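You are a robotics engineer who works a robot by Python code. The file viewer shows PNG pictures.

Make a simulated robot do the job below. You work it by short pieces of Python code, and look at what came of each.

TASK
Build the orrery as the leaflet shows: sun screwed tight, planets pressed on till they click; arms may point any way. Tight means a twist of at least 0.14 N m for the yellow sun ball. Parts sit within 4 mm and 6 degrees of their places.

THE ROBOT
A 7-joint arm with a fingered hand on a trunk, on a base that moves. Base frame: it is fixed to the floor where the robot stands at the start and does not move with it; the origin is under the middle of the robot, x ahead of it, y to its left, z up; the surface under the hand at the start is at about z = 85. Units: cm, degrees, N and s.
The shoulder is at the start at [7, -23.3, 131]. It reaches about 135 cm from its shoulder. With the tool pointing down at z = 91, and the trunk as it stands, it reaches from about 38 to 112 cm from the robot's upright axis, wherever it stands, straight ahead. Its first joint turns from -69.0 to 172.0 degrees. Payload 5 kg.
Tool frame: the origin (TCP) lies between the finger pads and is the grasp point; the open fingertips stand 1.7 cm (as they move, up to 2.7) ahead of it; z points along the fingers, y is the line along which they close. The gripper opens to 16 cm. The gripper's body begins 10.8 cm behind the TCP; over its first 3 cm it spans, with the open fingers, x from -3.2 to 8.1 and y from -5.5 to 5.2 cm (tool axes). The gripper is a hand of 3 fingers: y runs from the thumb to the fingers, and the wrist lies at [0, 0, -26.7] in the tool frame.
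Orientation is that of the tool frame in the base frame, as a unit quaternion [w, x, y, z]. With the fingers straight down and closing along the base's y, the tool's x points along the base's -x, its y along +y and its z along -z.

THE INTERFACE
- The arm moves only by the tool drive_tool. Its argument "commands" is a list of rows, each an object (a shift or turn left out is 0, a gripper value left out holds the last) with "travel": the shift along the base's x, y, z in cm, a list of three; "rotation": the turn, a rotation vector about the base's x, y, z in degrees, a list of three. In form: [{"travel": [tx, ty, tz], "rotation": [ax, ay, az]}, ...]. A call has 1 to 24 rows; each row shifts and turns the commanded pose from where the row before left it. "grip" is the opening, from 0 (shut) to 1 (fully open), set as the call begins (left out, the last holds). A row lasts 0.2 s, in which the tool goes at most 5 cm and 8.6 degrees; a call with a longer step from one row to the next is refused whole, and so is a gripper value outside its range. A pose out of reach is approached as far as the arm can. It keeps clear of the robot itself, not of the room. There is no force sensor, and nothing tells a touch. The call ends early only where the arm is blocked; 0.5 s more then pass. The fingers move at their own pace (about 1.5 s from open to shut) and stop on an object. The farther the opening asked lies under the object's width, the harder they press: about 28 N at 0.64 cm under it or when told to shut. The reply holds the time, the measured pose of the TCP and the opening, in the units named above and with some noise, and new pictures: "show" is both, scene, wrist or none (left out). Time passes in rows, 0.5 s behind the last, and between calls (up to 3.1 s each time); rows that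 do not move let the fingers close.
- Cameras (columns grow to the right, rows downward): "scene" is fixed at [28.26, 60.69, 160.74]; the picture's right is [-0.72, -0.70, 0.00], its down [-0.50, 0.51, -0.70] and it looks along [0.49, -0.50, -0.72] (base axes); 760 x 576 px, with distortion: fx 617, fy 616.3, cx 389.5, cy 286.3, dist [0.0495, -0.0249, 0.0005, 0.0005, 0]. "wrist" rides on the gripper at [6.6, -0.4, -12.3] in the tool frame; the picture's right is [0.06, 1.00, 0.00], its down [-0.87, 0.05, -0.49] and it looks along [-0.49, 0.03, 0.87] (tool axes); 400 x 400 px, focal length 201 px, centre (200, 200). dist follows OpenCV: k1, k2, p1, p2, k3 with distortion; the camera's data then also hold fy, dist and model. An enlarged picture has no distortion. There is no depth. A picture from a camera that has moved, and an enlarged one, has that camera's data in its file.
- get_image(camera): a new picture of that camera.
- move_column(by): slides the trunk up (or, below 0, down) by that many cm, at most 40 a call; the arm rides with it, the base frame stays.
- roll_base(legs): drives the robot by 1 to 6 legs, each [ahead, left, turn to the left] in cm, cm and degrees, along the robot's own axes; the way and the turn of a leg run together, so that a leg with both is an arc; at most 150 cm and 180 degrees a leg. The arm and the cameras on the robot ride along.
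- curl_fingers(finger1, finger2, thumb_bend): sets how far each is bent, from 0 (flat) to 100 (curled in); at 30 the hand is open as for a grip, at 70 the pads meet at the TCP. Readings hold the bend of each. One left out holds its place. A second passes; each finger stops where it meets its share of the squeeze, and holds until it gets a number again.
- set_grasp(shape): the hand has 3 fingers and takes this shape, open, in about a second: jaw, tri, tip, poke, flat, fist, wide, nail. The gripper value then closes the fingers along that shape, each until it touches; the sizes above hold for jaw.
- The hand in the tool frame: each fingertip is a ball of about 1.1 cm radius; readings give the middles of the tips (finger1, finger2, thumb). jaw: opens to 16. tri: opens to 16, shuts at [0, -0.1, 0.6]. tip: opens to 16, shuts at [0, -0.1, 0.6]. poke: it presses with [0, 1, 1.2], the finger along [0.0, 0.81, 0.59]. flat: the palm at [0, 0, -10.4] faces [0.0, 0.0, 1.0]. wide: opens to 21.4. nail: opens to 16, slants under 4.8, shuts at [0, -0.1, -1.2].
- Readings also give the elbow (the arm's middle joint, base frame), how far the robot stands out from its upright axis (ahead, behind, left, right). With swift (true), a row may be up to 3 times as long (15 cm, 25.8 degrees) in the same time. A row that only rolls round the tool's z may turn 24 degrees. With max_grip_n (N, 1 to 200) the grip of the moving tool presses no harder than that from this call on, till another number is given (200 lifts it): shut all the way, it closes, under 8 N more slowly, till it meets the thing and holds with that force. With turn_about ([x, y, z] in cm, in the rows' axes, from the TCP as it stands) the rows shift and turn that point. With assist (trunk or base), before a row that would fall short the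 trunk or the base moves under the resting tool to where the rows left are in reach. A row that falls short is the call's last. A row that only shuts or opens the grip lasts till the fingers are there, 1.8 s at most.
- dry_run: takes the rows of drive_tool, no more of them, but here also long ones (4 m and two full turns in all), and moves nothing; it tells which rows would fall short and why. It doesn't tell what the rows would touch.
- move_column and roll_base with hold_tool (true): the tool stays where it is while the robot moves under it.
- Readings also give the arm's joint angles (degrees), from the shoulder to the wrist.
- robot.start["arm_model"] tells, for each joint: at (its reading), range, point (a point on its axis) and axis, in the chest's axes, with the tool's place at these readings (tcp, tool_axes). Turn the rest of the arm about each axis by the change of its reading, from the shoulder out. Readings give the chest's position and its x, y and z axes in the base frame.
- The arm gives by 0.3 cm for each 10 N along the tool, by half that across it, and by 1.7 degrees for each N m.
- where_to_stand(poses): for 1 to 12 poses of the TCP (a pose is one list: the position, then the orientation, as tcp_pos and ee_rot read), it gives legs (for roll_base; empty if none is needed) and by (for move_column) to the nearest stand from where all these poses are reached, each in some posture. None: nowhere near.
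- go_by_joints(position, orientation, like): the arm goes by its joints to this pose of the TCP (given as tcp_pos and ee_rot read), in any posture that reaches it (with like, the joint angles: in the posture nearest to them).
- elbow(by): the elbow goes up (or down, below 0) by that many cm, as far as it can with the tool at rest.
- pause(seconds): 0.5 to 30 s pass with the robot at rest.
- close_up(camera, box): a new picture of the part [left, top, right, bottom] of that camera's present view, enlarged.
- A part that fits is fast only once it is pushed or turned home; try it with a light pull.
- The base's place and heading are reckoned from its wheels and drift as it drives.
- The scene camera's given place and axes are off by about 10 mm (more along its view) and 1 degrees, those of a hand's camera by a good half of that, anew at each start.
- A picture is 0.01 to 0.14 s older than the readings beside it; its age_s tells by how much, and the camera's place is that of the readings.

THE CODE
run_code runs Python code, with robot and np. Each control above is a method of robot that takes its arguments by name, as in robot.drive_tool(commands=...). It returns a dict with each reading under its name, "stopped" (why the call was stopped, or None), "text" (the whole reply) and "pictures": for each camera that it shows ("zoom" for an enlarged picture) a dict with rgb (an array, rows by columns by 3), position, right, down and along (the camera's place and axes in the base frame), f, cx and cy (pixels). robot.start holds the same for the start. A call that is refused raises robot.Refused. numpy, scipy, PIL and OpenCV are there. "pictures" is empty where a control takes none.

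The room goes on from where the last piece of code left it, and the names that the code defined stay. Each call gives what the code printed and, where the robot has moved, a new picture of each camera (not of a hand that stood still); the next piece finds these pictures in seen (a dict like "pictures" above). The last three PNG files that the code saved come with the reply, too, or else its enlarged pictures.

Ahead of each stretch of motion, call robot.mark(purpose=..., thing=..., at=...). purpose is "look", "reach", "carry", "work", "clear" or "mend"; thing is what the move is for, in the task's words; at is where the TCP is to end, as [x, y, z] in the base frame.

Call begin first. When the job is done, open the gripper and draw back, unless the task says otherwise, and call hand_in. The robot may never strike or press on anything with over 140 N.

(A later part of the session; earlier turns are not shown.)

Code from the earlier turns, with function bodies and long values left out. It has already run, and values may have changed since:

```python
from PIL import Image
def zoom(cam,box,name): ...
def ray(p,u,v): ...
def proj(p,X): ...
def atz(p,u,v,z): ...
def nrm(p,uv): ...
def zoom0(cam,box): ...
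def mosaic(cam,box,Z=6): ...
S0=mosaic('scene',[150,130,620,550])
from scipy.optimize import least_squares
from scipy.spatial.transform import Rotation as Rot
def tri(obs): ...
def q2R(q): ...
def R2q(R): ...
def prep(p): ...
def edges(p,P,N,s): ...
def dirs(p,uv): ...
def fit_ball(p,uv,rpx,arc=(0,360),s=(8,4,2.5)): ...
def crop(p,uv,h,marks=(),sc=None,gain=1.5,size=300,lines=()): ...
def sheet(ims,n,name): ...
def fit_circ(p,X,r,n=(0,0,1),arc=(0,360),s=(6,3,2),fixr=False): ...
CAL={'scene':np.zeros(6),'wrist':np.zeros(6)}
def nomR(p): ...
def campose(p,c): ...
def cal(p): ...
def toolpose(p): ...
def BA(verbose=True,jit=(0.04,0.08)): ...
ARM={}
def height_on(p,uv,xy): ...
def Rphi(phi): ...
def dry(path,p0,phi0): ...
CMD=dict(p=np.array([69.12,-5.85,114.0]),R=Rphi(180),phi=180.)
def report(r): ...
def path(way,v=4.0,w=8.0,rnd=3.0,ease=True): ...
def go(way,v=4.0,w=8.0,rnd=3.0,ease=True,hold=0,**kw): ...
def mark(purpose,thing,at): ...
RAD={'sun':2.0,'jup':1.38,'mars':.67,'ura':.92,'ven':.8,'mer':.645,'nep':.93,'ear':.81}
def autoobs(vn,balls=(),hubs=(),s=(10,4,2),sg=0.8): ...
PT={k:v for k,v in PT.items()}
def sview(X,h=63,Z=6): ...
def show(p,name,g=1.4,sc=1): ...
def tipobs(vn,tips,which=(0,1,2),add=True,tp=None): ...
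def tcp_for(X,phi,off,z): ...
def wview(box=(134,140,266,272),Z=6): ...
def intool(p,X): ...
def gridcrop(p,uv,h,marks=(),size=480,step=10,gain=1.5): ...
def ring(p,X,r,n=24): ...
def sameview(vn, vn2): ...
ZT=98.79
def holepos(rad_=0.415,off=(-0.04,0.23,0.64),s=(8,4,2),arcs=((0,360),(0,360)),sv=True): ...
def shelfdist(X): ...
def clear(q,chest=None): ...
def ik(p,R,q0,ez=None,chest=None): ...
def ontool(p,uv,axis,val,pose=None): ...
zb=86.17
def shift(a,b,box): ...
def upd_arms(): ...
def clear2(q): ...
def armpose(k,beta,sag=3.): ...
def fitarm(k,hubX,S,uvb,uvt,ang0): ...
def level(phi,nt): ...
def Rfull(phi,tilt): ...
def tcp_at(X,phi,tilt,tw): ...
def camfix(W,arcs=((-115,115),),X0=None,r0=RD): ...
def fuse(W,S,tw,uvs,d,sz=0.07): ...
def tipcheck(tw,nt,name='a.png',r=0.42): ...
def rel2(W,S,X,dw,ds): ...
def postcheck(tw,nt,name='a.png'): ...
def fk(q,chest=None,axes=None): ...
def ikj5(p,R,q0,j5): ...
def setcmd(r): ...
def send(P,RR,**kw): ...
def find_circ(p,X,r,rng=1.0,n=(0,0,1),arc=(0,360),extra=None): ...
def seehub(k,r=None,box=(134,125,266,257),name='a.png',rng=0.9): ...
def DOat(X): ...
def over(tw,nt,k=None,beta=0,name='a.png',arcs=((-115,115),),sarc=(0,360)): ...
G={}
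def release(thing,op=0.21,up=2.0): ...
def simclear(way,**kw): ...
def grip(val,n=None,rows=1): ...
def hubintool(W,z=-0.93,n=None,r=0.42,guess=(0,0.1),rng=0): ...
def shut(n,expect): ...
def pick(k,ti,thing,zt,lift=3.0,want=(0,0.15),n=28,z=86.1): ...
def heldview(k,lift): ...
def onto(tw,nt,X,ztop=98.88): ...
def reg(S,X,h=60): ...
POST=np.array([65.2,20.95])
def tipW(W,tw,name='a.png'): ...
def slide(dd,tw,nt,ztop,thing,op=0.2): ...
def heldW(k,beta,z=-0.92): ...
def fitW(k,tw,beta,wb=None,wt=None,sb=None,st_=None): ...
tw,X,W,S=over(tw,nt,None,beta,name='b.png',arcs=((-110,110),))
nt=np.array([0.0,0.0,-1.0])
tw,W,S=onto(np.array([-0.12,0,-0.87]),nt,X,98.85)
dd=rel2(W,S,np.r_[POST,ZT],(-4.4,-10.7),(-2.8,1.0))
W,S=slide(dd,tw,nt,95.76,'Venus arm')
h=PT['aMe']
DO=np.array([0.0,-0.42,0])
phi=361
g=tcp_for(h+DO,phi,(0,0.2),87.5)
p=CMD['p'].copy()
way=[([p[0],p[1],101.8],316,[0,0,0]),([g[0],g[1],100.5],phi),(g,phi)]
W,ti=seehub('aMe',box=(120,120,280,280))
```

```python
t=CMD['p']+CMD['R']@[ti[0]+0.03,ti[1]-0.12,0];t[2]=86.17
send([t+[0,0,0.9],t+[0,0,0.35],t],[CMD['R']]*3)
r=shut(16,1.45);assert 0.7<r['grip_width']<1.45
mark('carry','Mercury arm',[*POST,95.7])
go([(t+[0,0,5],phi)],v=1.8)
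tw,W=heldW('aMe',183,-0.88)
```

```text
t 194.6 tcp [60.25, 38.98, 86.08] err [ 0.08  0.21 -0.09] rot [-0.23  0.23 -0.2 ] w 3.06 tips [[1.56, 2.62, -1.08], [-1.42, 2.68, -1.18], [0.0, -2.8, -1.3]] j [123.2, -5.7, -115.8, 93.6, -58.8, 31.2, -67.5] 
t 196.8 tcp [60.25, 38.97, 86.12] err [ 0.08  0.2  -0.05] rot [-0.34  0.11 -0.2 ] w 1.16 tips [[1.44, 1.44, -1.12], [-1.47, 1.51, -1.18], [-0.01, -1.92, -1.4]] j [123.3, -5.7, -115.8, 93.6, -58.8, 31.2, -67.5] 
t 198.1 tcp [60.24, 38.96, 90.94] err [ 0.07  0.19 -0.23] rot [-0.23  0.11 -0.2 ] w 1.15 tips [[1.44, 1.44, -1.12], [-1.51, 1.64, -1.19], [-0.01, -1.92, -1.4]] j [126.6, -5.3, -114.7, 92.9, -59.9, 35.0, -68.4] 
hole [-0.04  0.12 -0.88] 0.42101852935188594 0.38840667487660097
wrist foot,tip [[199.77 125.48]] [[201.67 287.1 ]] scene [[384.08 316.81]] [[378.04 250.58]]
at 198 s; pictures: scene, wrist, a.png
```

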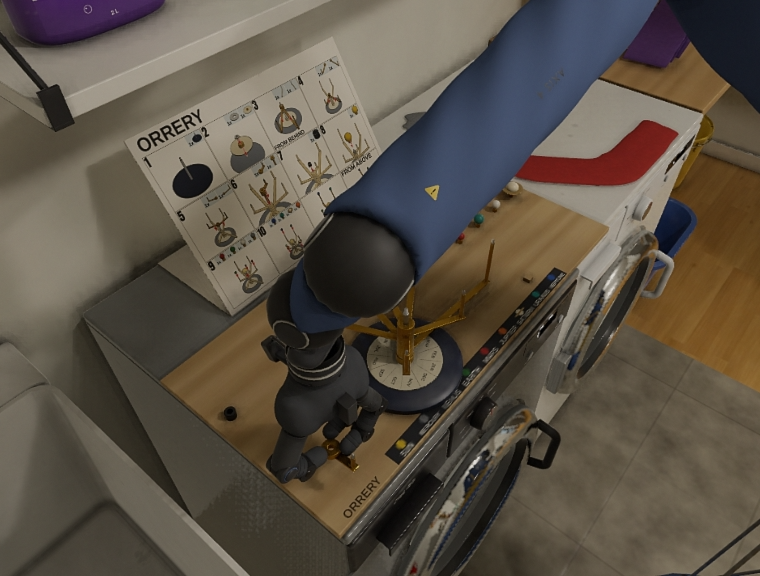

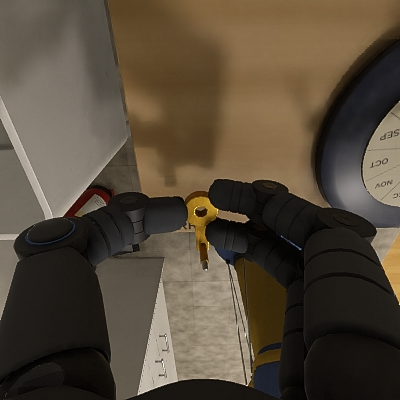

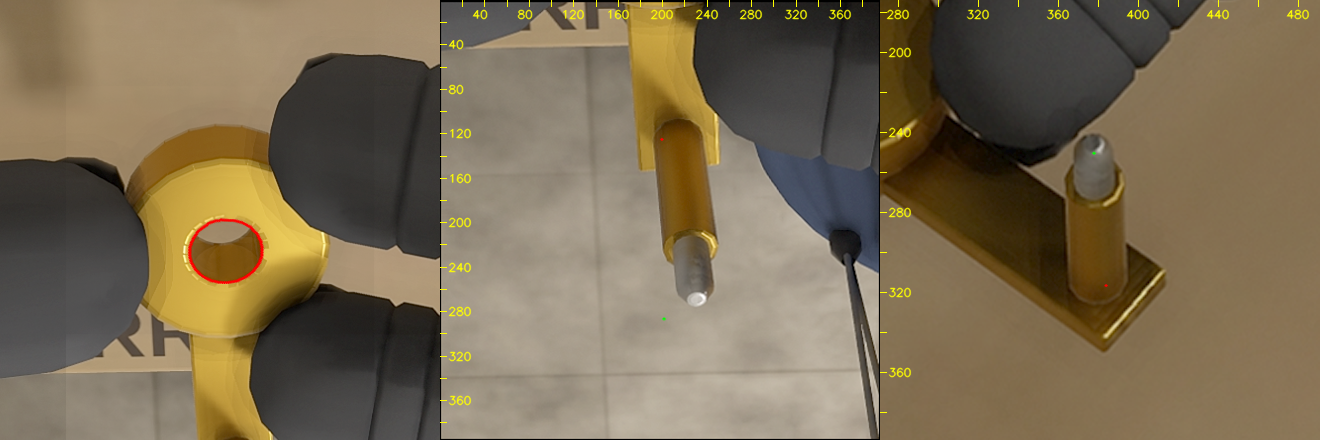

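```python
nt,beta=fitW('aMe',tw,183,(214,124),(230.5,269),(379.5,314),(378,245));print(nt.round(3))
DO=np.array([-0.15,-0.4,0])
ph=365;tl=level(ph,nt);t=tcp_at(np.r_[POST,100.08]+DO,ph,tl,tw)
way=[([60.5,37.5,101.2],362),(t+[0,0,1.9],ph,tl),(t,ph,tl)]
go(way,v=3.6,w=8.4,rnd=3)
tw,X,W,S=over(tw,nt,None,beta,name='b.png',arcs=((-110,110),))
tw2,W=heldW('aMe',beta,tw[2])
```

```text
beta,sag,roll [186.77   3.22  -2.54   0.18   0.18   0.02] res [ 1.5  1.5  0.2  0.3 -2.8 -0.1  4.9 -1.5 -1.   2.   1. ]
[-0.05  0.05 -1.  ]
t 200.9 tcp [65.08, 20.65, 98.99] err [ 0.04  0.02 -0.2 ] rot [-0.43  0.07 -0.4 ] w 1.14 tips [[1.44, 1.44, -1.12], [-1.46, 1.51, -1.22], [-0.05, -1.96, -1.25]] j [135.1, 9.5, -119.8, 102.4, -63.5, 42.2, -82.6] 
hole in tool [-0.04  0.09 -0.88] 0.425 0.45 camfix [-0.17 -0.25  0.03] 5.517 0.23
wrist [65.19 20.91 99.94] scene [65.15 20.92 99.94] 0.427 0.17
fused hole [65.17 20.9  99.91] off [-0.03 -0.05] tool [-0.05  0.09 -0.87] res [-0.  -0.1  0.   0.4  0.1  0.5 -0.2  0.1]
hole [-0.04  0.09 -0.88] 0.4178842061659996 0.23648868820250943
wrist foot,tip [[196.67 124.91]] [[201.14 286.46]] scene [[382.4  326.75]] [[379.08 243.44]]
at 201 s; pictures: scene, wrist, b.png, a.png
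```

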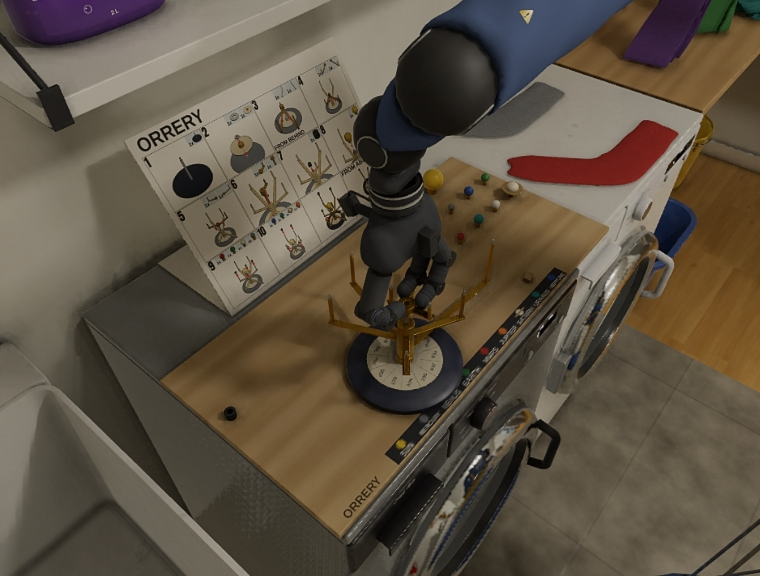

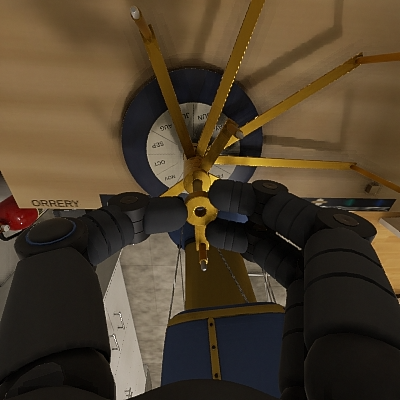

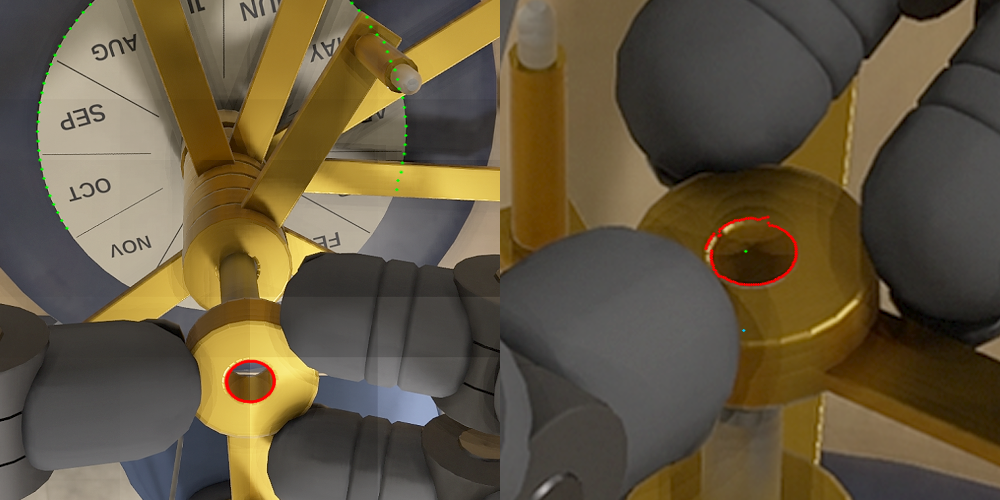

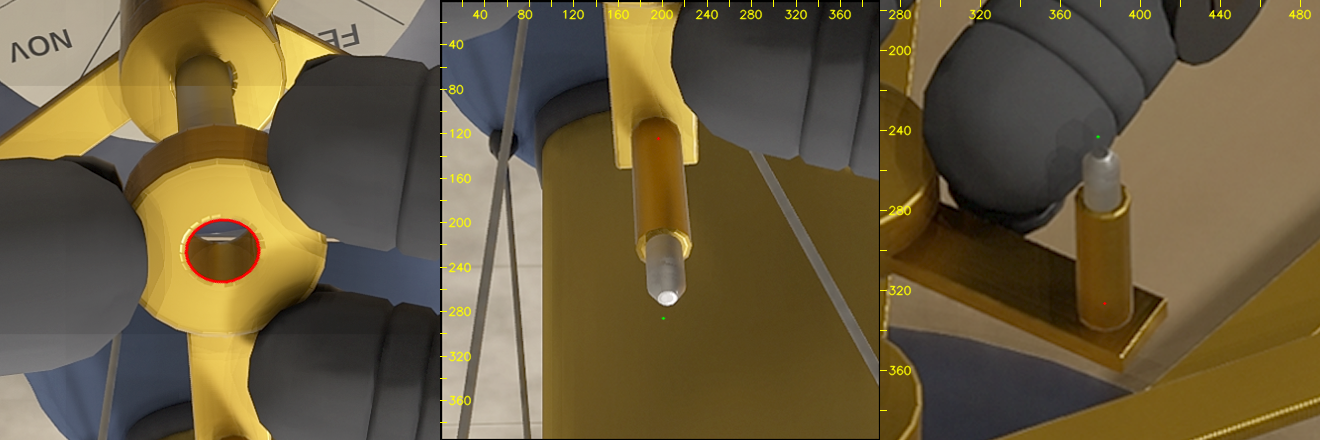

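```python
Wp,Sp=G['Wp'],G['Sp'];o,R=toolpose(Wp);F=np.diag([1,-1,-1.])
def f(x):
    Rm=F@Rot.from_euler('ZYX',x[:3],degrees=True).as_matrix();B=np.array([x[3],0,-0.6]);T=np.array([x[3],0,x[4]-0.88])
    return np.r_[(proj(Wp,o+R@(tw2+Rm@B))[0]-(194.5,122))/3,(proj(Wp,o+R@(tw2+Rm@T))[0]-(205,268))/1.5,(proj(Sp,X+R@Rm@B)[0]-(383,330))/1.5,(proj(Sp,X+R@Rm@T)[0]-(381,252))/1.5,(x[3]-3.59)/0.05]
s=least_squares(f,[186,0,0,3.59,2.98]);print(s.x,s.fun.round(1));nt=(F@Rot.from_euler('ZYX',s.x[:3],degrees=True).as_matrix())[:,2];print(nt.round(3))
ARM['aMe'].update(L=s.x[3],top=s.x[4])
tw,W,S=onto(tw2,nt,X,98.85)
d=tipW(W,tw)
```

```text
[186.72  -0.16  -1.72   3.54   2.76] [ 0.2  0.4  0.1  0.1  0.   0.2  0.   0.2 -0.9]
[ 0.01  0.03 -1.  ]
t 202.0 tcp [65.08, 20.86, 98.07] err [-0.04  0.16 -0.07] rot [-0.39 -0.05 -0.42] w 1.14 tips [[1.44, 1.44, -1.12], [-1.46, 1.51, -1.22], [-0.05, -1.96, -1.25]] j [134.8, 10.4, -119.0, 105.0, -62.3, 37.3, -80.0] 
hole in tool [-0.04  0.09 -0.88] 0.417 0.07 uv [200.65 239.28] hole z 98.95190830262405 98.96040694165004
tip - hole (at equal height) [ 0.07 -0.13  0.  ] px [[12.4 -4.2]] 0.153 0.07
at 202 s; pictures: scene, wrist, a.png
```

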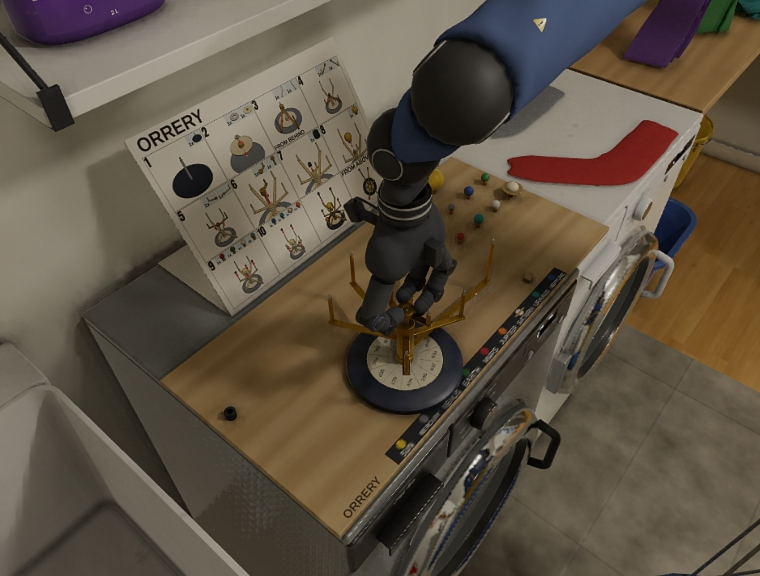

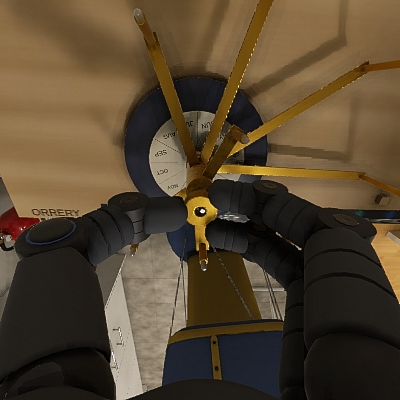

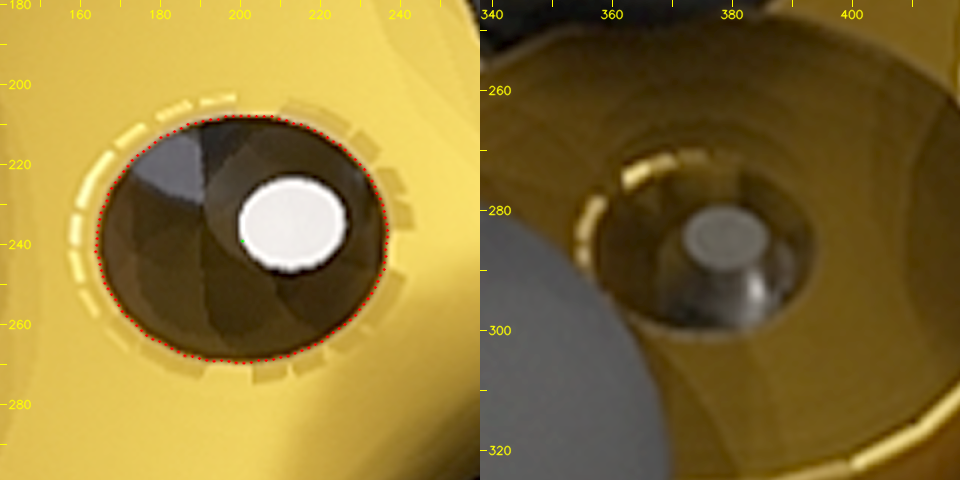

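```python
dd=rel2(W,S,np.r_[POST,ZT],(12.4,-4.2),(3.8,-1.7))
W,S=slide(dd,tw,nt,96.66,'Mercury arm')
```

```text
offset [ 0.02 -0.14 -0.08] res [ 0.1  0.1 -0.1  0.1]
t 203.2 tcp [65.24, 20.69, 96.78] err [ 0.1   0.13 -0.06] rot [-0.39 -0.05 -0.42] w 1.14 tips [[1.44, 1.44, -1.12], [-1.46, 1.51, -1.22], [-0.05, -1.96, -1.25]] j [133.9, 10.5, -119.2, 105.4, -62.0, 36.2, -79.7] 
hub shift px [1.28 0.15] tips 0.0
t 203.8 tcp [65.18, 20.7, 95.77] err [ 0.04  0.14 -0.01] rot [-0.38 -0.17 -0.41] w 0.88 tips [[1.46, 0.76, -1.53], [-1.55, 1.29, -1.24], [0.0, -1.74, -1.43]] j [133.2, 10.5, -119.2, 105.8, -61.6, 35.3, -79.2] 
t 205.1 tcp [65.18, 20.71, 95.67] err [ 0.04  0.15 -0.11] rot [-0.5  -0.06 -0.42] w 3.03 tips [[1.49, 2.71, -1.18], [-1.5, 2.65, -1.26], [-0.04, -2.82, -1.27]] j [133.2, 10.5, -119.3, 105.9, -61.7, 35.2, -79.2]
at 205 s; pictures: scene, wrist, a.png
```

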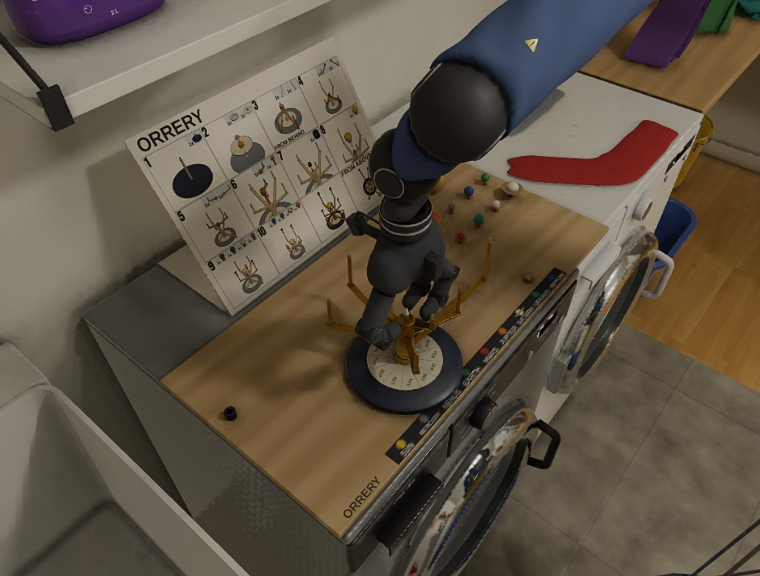

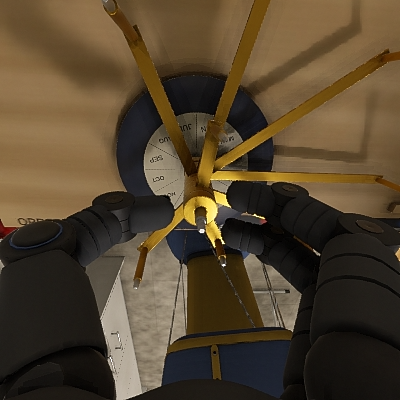

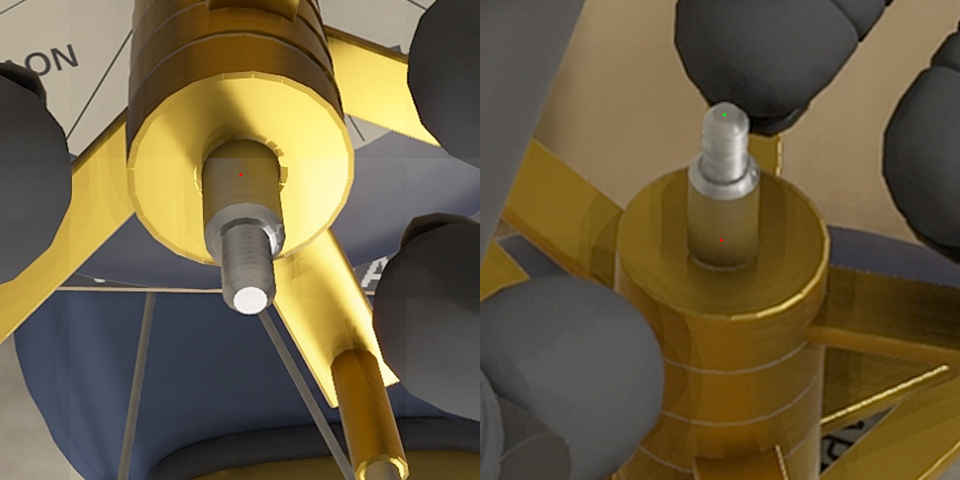

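```python
PT['col']=atz(S0,*proj(S0,fit_circ(S0,[75.9,44.05,87.37],0.8,s=(8,4,2))[0])[0],87.37);RAD['col']=0.8;print(PT['col'])
h=PT['col'];DO=np.array([0.05,-0.62,0]);phi=378;g=tcp_for(h+DO,phi,(0,0.2),88.0);p=CMD['p'].copy()
mark('reach','black collar',[g[0],g[1],86.2])
way=[([p[0],p[1],101.8],365,[0,0,0]),([g[0]-1,g[1]-3,100.5],phi),([g[0],g[1],95],phi),(g,phi)]
simclear(way,v=4,w=8.4,rnd=2.5)
go(way,v=4,w=8.4,rnd=2.5,grip=0.17)
W,ti=seehub('col',box=(134,134,266,266))
S=sview([*POST,96],h=80);show(S,'b.png')
```

```text
[76.04 44.01 87.37]
shelf room min 8.79 end 13.49 [ 122.  -14. -129.   67.  -56.   46. -100.]
t 208.6 tcp [76.12, 43.63, 87.8] err [ 0.09  0.05 -0.2 ] rot [-0.28  0.3  -0.28] w 2.63 tips [[1.57, 2.44, -1.22], [-1.53, 2.42, -1.2], [0.04, -2.44, -1.29]] j [120.3, -13.6, -126.7, 66.4, -60.0, 43.9, -102.8] 
col wrist sees [76.07 43.48 87.37] shift [ 0.03 -0.53  0.  ] r 0.77 0.63 in tool [-0.13  0.16  0.51] cam-cmd [ 0.12  0.09 -0.13]
at 209 s; pictures: scene, wrist, a.png, b.png
```

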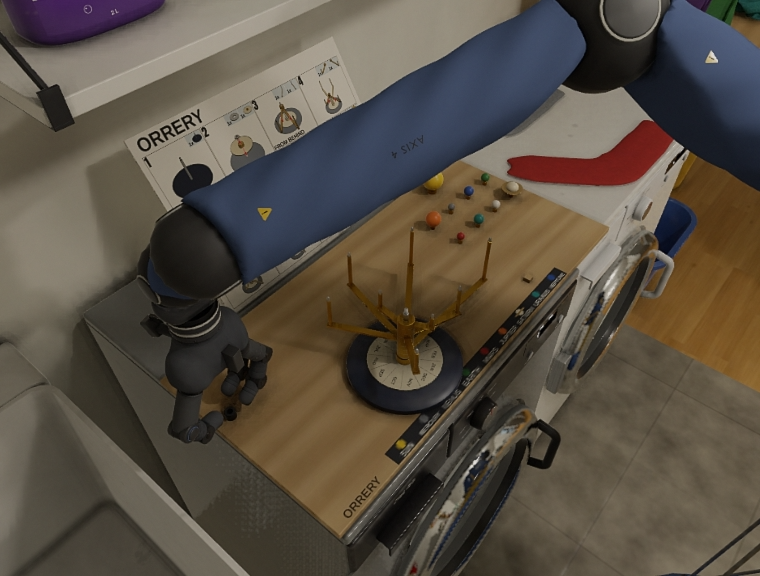

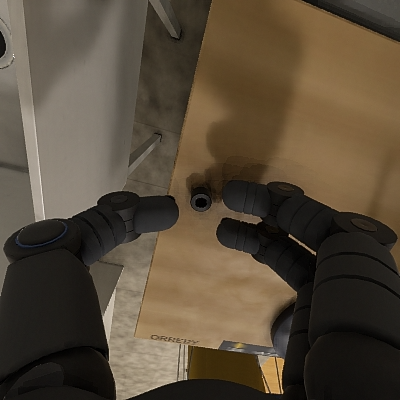

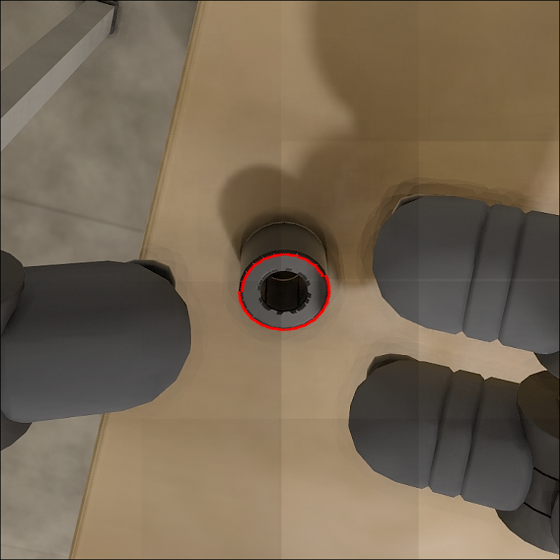

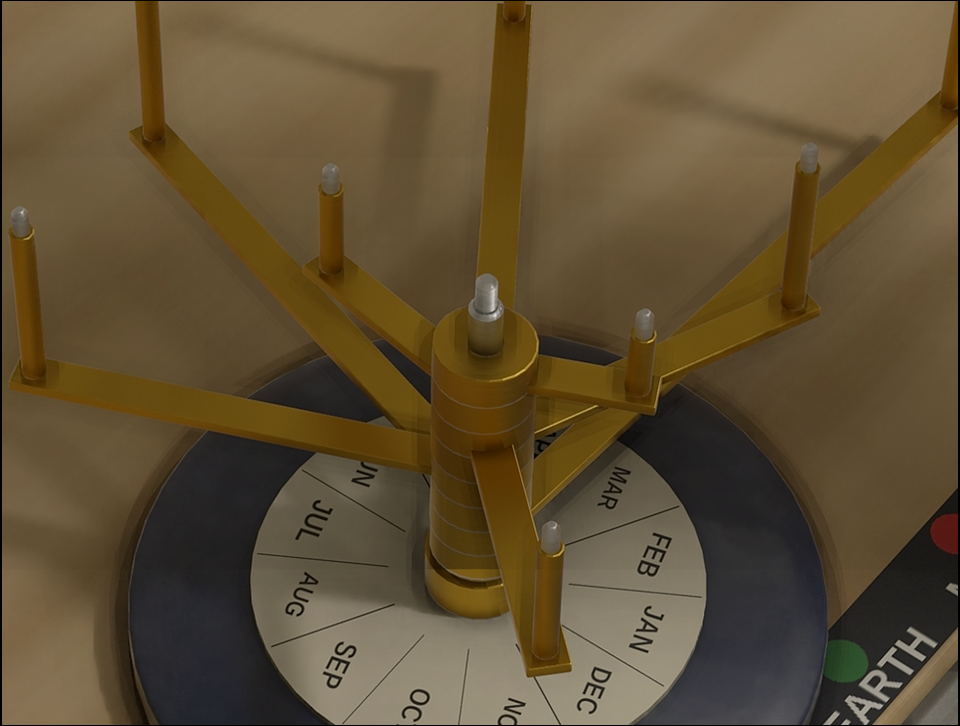

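```python
t=CMD['p']+CMD['R']@[ti[0]+0.0,ti[1]-0.33,0];t[2]=86.27
send([t+[0,0,1.3],t+[0,0,0.5],t],[CMD['R']]*3)
r=shut(9,0.8)
mark('carry','black collar',[*POST,96.7])
go([(t+[0,0,3],phi)],v=1.2)
W=wview((160,160,240,250));o,R=toolpose(W);X,rr,E,e=find_circ(W,o+R@[0,0.2,-1.2],0.78,0.6,extra=0.45);tw=intool(W,X);print(tw,rr,e)
S=sview(CMD['p']+[0,0,1]);sheet([crop(W,(240,290),220,[E],size=500,gain=2.2),crop(S,(378,285),150,size=500,gain=2.2)],2,'a.png')
```

```text
t 209.7 tcp [75.89, 43.89, 86.09] err [ 0.04  0.19 -0.18] rot [-0.39  0.29 -0.28] w 2.63 tips [[1.57, 2.44, -1.22], [-1.53, 2.42, -1.2], [0.04, -2.44, -1.29]] j [119.0, -13.5, -126.0, 66.6, -60.6, 42.3, -102.7] 
t 211.8 tcp [75.89, 43.89, 86.04] err [ 0.04  0.19 -0.23] rot [-0.39  0.29 -0.28] w 0.14 tips [[1.41, 1.09, -1.14], [-1.47, 0.69, -1.26], [0.02, -1.27, -1.45]] j [119.0, -13.5, -126.0, 66.6, -60.6, 42.2, -102.7] 
t 213.1 tcp [75.93, 43.81, 89.06] err [ 0.08  0.11 -0.21] rot [-0.39  0.29 -0.28] w 0.11 tips [[1.41, 1.09, -1.14], [-1.47, 0.69, -1.26], [0.02, -1.27, -1.45]] j [120.9, -13.7, -125.9, 65.7, -61.5, 44.5, -103.7] 
[-0.06  0.48 -1.2 ] 0.7833199138603221 0.8084358283296931
at 213 s; pictures: scene, wrist, a.png
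```

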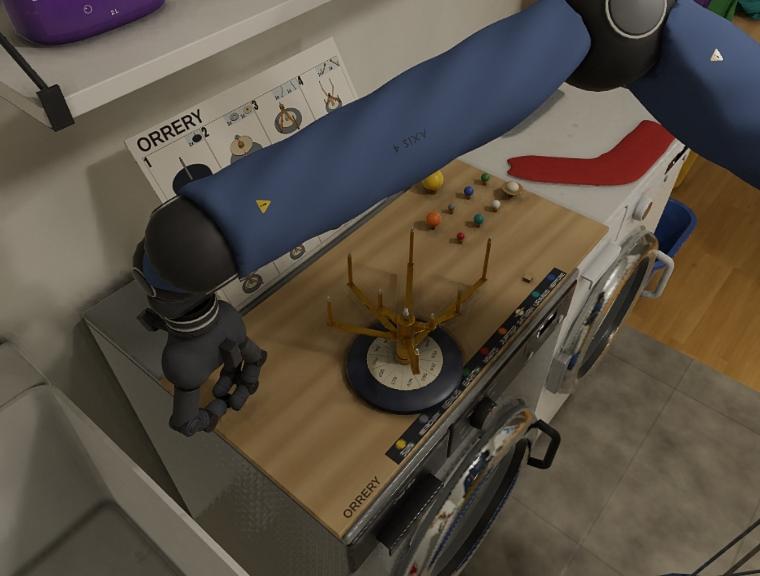

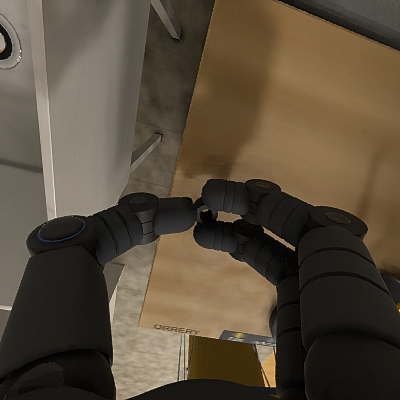

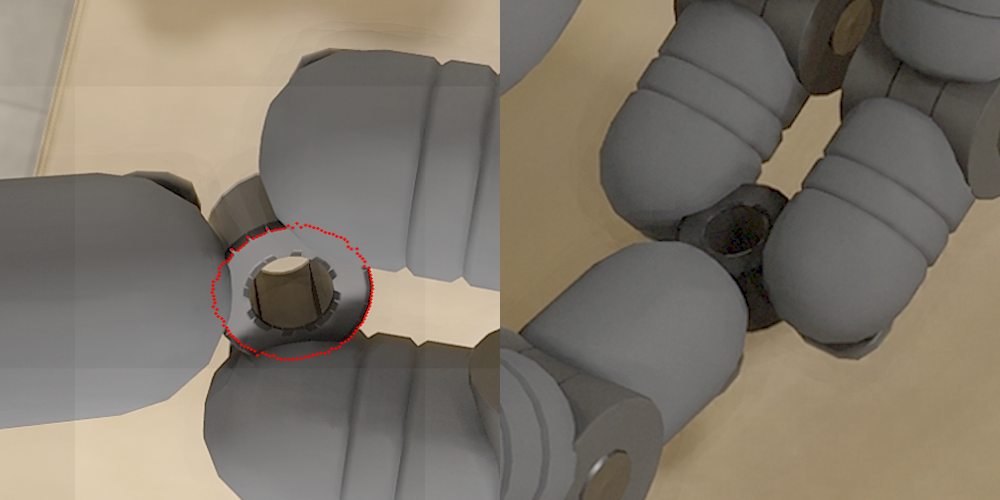

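```python
def collar(W,guess,n0=(0,0.05,-1)):
    o,R=toolpose(W);n=R@(np.array(n0)/np.linalg.norm(n0))
    Xt,rt,Et,et=fit_circ(W,o+R@guess,0.42,n=n,s=(7,4,2))
    Xb,rb,Eb,eb=fit_circ(W,Xt-1.2*n,0.415,n=n,s=(9,5,2),arc=(150,210),fixr=True)
    a=R.T@(Xt-Xb);a/=np.linalg.norm(a);print('top',intool(W,Xt),round(rt,3),round(et,2),'bottom',intool(W,Xb),round(eb,2),'axis',a.round(3))
    Image.fromarray(crop(W,proj(W,Xt)[0],110,[Et,Eb],size=500,gain=2.2)).save('a.png');return intool(W,Xt),a
tw,nt=collar(W,[-0.06,0.48,-1.2])
```

```text
top [-0.03  0.46 -1.2 ] 0.419 0.48 bottom [ 0.02  0.32 -0.01] 0.73 axis [-0.05  0.12 -0.99]
at 213 s; pictures: a.png
```

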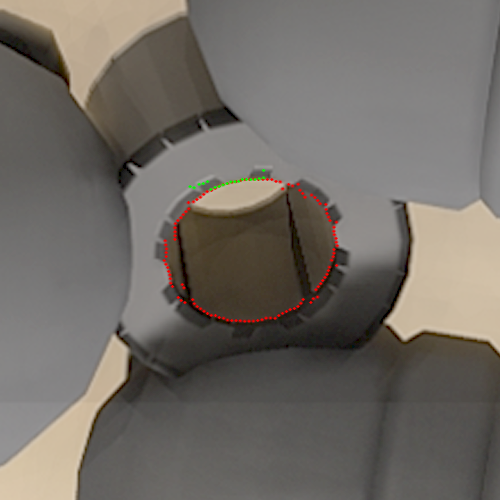

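```python
o,R=toolpose(W);c=proj(W,o+R@tw)[0]
def axis_from(W,tw,duv,L):
    o,R=toolpose(W);c=proj(W,o+R@tw)[0]
    s=least_squares(lambda x:proj(W,o+R@(tw-L*np.r_[x,-np.sqrt(1-x@x)]))[0]-c-duv,[0,0]);return np.r_[s.x,-np.sqrt(1-s.x@s.x)]
nt=axis_from(W,tw,(-11,-44.4),1.2);print(nt.round(3))
DO=np.array([-0.1,-0.45,0])
ph=378;tl=level(ph,nt);t=tcp_at(np.r_[POST,100.5]+DO,ph,tl,tw)
way=[([75,41.5,101],378),(t+[0.5,1,2.2],ph,tl),(t,ph,tl)]
go(way,v=3.4,w=8.4,rnd=3)
tw,X,W,S=over(tw,nt,None,0,name='b.png',arcs=((-110,110),))
o,R=toolpose(W);c=proj(W,o+R@tw)[0];Image.fromarray(crop(W,c,110,[c,c+[-11,-44.4],ring(W,o+R@(tw-1.2*nt),0.415,40)],size=500,gain=2.2)).save('a.png')
```

```text
[ 0.11  0.07 -0.99]
t 216.6 tcp [65.23, 21.04, 99.12] err [ 0.09  0.13 -0.16] rot [-0.33  0.07 -0.15] w 0.01 tips [[1.6, 0.97, -1.11], [-1.45, 0.59, -1.3], [0.02, -1.27, -1.45]] j [135.6, 10.4, -116.5, 107.5, -65.1, 31.3, -91.3] 
hole in tool [-0.02  0.47 -1.2 ] 0.417 0.46 camfix [ 0.01 -0.11 -0.04] 5.533 0.23
wrist [ 65.3   20.87 100.42] scene [ 65.3   20.8  100.42] 0.389 0.74
fused hole [ 65.29  20.83 100.42] off [ 0.09 -0.12] tool [-0.02  0.47 -1.2 ] res [-0.4 -1.1  0.2  0.1 -0.   0.9 -0.9  0.6]
at 217 s; pictures: scene, wrist, b.png, a.png
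```

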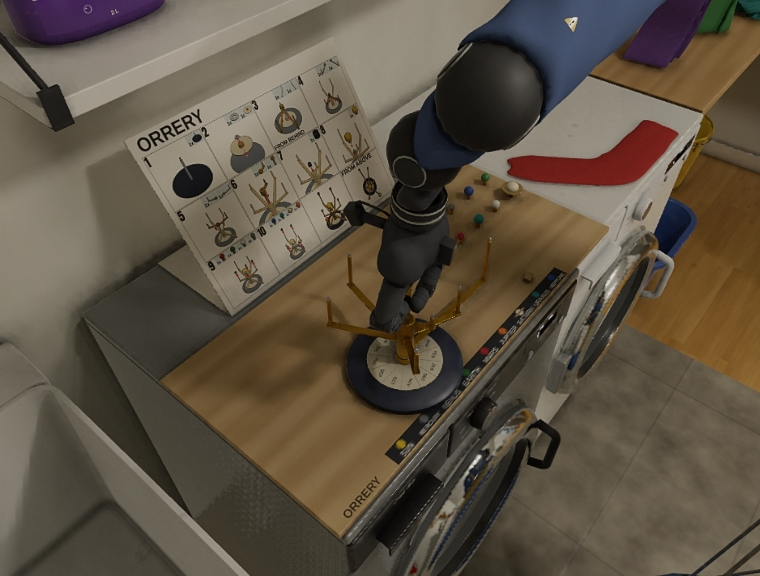

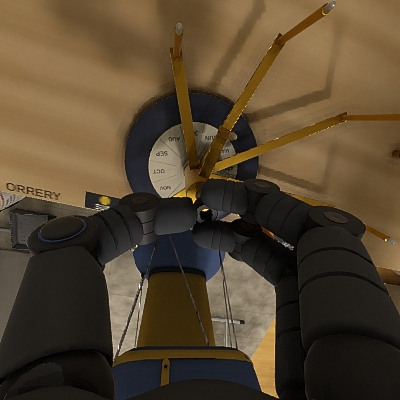

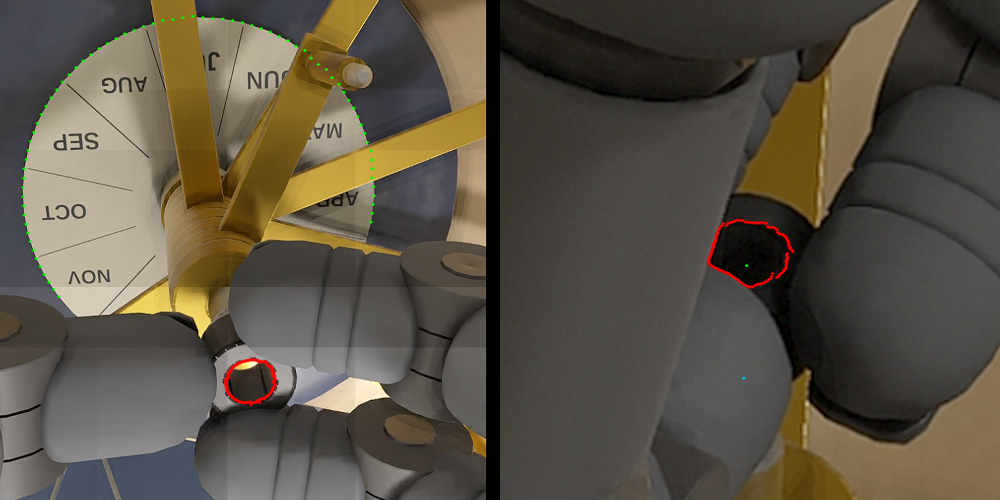

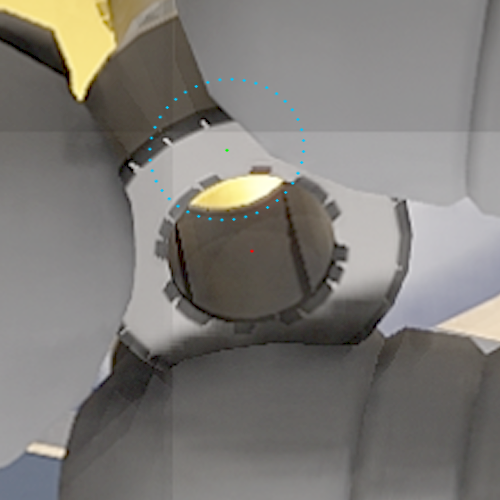

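```python
Xt,rt,Et,et=fit_circ(S0,[75.95,44.0,87.37],0.8,s=(6,3,2),arc=(90,270),fixr=True)
ct_=proj(S0,Xt)[0];best=None
Xb,rb,Eb,eb=fit_circ(S0,[*Xt[:2],zb],0.8,s=(5,3,2),arc=(-70,70),fixr=True);print(Xt,Xb,et,eb,height_on(S0,ct_,Xb[:2])[0]-zb)
Image.fromarray(crop(S0,ct_+[0,12],60,[Et,Eb],size=420,gain=2.4)).save('a.png')
for L in(1.2,1.3): print(L,axis_from(W,tw,(-13,-48.5),L).round(3))
```

```text
[76.04 44.01 87.37] [76.06 44.   86.17] 0.08443468573092074 0.10266328574692316 1.160824021924867
1.2 [ 0.06  0.09 -0.99]
1.3 [ 0.1   0.08 -0.99]
at 217 s; pictures: a.png
```

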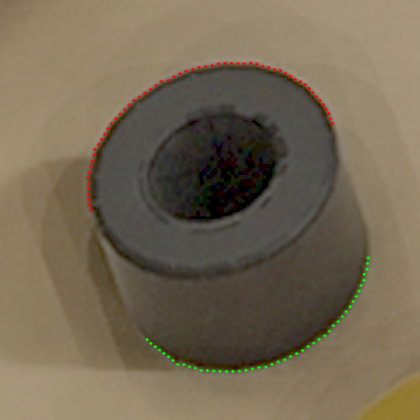

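```python
nt=np.array([0.04,0.09,-0.995]);X=np.array([65.3,20.87,100.42])
tw,W,S=onto(tw,nt,X,99.08)
```

```text
t 217.7 tcp [65.08, 21.24, 97.67] err [ 0.11  0.3  -0.26] rot [-0.39 -0.1  -0.5 ] w 0.01 tips [[1.6, 0.97, -1.11], [-1.45, 0.59, -1.3], [0.02, -1.27, -1.45]] j [134.2, 8.7, -117.4, 105.1, -66.3, 34.6, -92.9] 
hole in tool [-0.02  0.47 -1.2 ] 0.415 0.47 uv [235.48 254.67] hole z 98.90459936002955 98.88256550431186
at 218 s; pictures: scene, wrist, a.png
```

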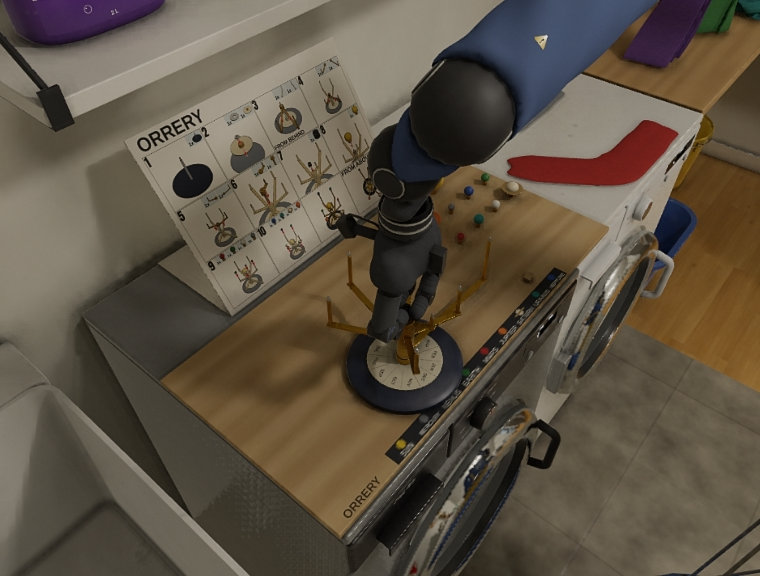

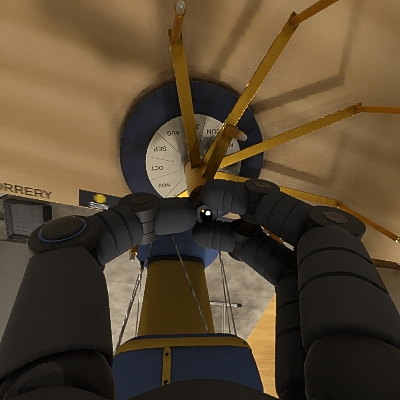

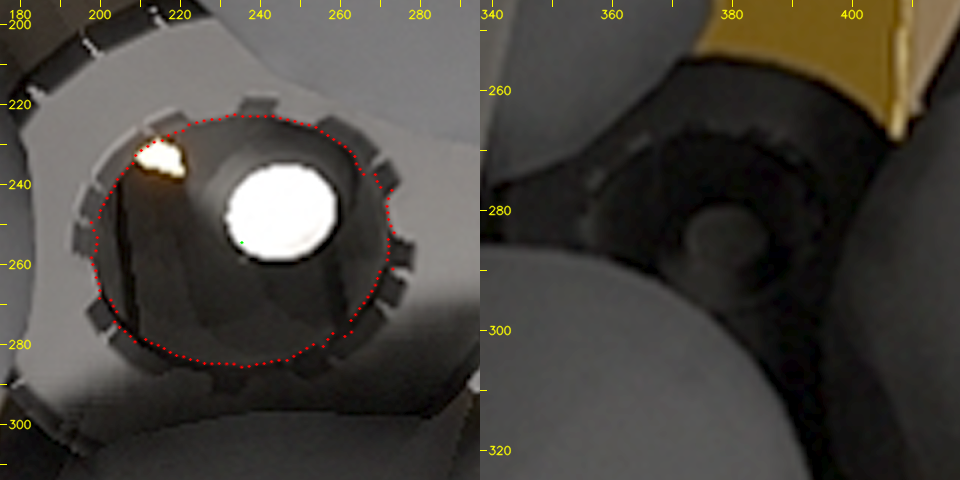

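```python
dd=rel2(W,S,np.r_[POST,ZT],(10,-7.7),(3.5,3.0))
ztop_now=ZT-dd[2];dz=ztop_now-97.88;print(dz)
t=CMD['p']+[dd[0],dd[1],0]
send([t-[0,0,z] for z in(0,0.3,0.65,dz)],[CMD['R']]*4)
release('black collar',0.17)
W,S=postcheck(tw,nt)
```

```text
offset [ 0.02 -0.14 -0.22] res [-0.2 -0.1  0.3 -0.2]
1.1313222277846364
t 219.0 tcp [65.03, 20.98, 96.66] err [ 0.05  0.18 -0.13] rot [-0.39 -0.1  -0.5 ] w 0.01 tips [[1.6, 0.97, -1.11], [-1.45, 0.59, -1.3], [0.02, -1.27, -1.45]] j [133.5, 8.9, -117.5, 105.7, -66.0, 33.6, -92.4] 
t 220.0 tcp [65.02, 20.95, 96.66] err [ 0.04  0.15 -0.13] rot [-0.39 -0.1  -0.5 ] w 2.6 tips [[1.51, 2.4, -1.19], [-1.53, 2.42, -1.11], [0.0, -2.63, -1.2]] j [133.5, 8.9, -117.5, 105.7, -66.0, 33.6, -92.4]
at 220 s; pictures: scene, wrist, a.png
```

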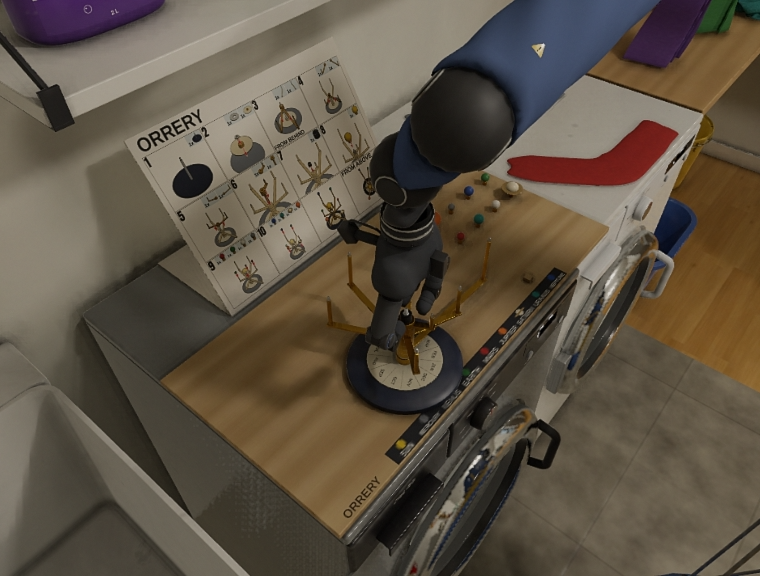

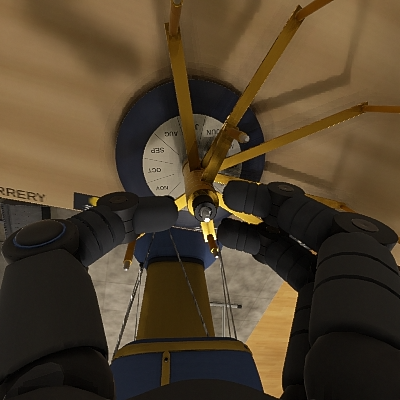

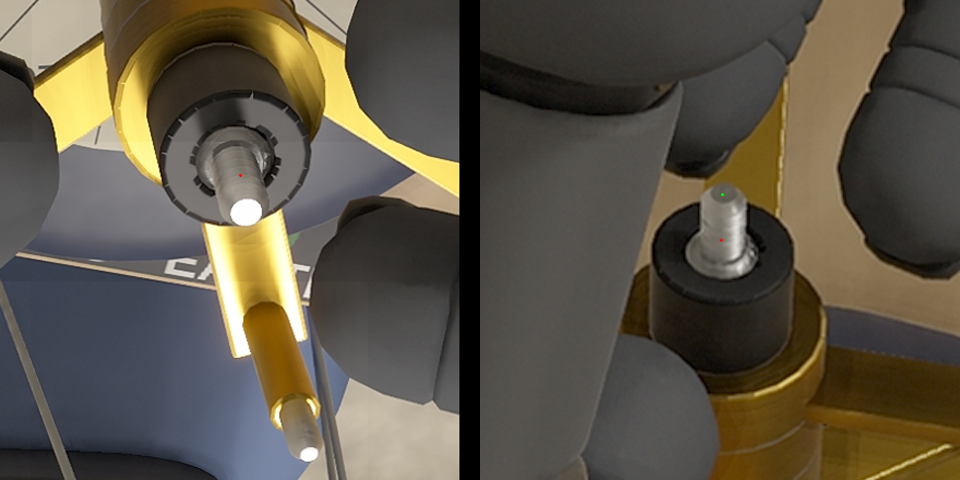

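```python
import inspect
print(PT);print(RAD);print(CAL)
r=robot.get_image(camera='scene');from PIL import Image
Image.fromarray(r['pictures']['scene']['rgb']).resize((1520,1152),Image.LANCZOS).save('sc.png')
```

```text
{'Lc': array([ 61.34, -11.71,  86.17]), 'Ljup': array([58.9 ,  5.68, 86.17]), 'Lmars': array([58.42, 10.66, 86.17]), 'Lnep': array([60.34, -9.32, 86.17]), 'Lura': array([59.87, -4.32, 86.17]), 'aE': array([90.55, -6.97, 87.02]), 'aJ': array([ 63.04, -21.25,  87.02]), 'aV': array([ 88.33, -22.44,  87.02]), 'dial': array([68.26, -9.12, 87.56]), 'ear': array([ 84.38, -21.43,  87.78]), 'f1_0': array([ 67.68,   3.18, 113.41]), 'f2_0': array([ 70.72,   3.21, 113.45]), 'jup': array([82.77, -4.63, 88.34]), 'mars': array([76.77, -5.22, 87.63]), 'mer': array([ 83.29, -10.23,  87.6 ]), 'nep': array([ 83.82, -15.8 ,  87.93]), 'pinMa': array([76.  , 31.1 , 91.37]), 'postb': array([65.11, 21.43, 87.75]), 'sat': array([ 78.29, -21.94,  88.49]), 'sun': array([ 90.07, -12.51,  89.08]), 'th_0': array([ 69.17, -15.02, 113.53]), 'ura': array([ 77.3 , -10.8 ,  87.91]), 'ven': array([ 77.84, -16.4 ,  87.75]), 'wash': array([77.62, 26.17, 86.3 ]), 'aN': array([87.27, 25.37, 87.02]), 'aS': array([80.16, 44.1 , 87.02]), 'aMa': array([76.72, 39.85, 87.02]), 'aU': array([72.88, 44.17, 87.02]), 'aMe': array([60.14, 39.28, 87.02]), 'S2_t0': array([ 66.94, -12.35,  93.99]), 'S2_t1': array([ 64.81, -10.21,  93.99]), 'S2_t2': array([70.59, -6.53, 94.16]), 'dial3': array([ 71.06,  15.25, 101.33]), 'tip': array([65.07, 21.43, 98.79]), 'col': array([76.04, 44.01, 87.37])}
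{'sun': 2.0, 'jup': 1.38, 'mars': 0.67, 'ura': 0.92, 'ven': 0.8, 'mer': 0.645, 'nep': 0.93, 'ear': 0.81, 'aN': 1.19, 'aS': 1.19, 'aMa': 1.19, 'aU': 1.19, 'aMe': 1.19, 'aJ': 1.19, 'aE': 1.19, 'aV': 1.19, 'dial': 1.27, 'wash': 1.1, 'col': 0.8}
{'scene': array([-0.18,  0.47,  0.32, -0.58, -0.52, -0.37]), 'wrist': array([-0.05, -0.47, -0.67,  0.65,  0.34,  0.05])}
at 220 s; pictures: sc.png
```

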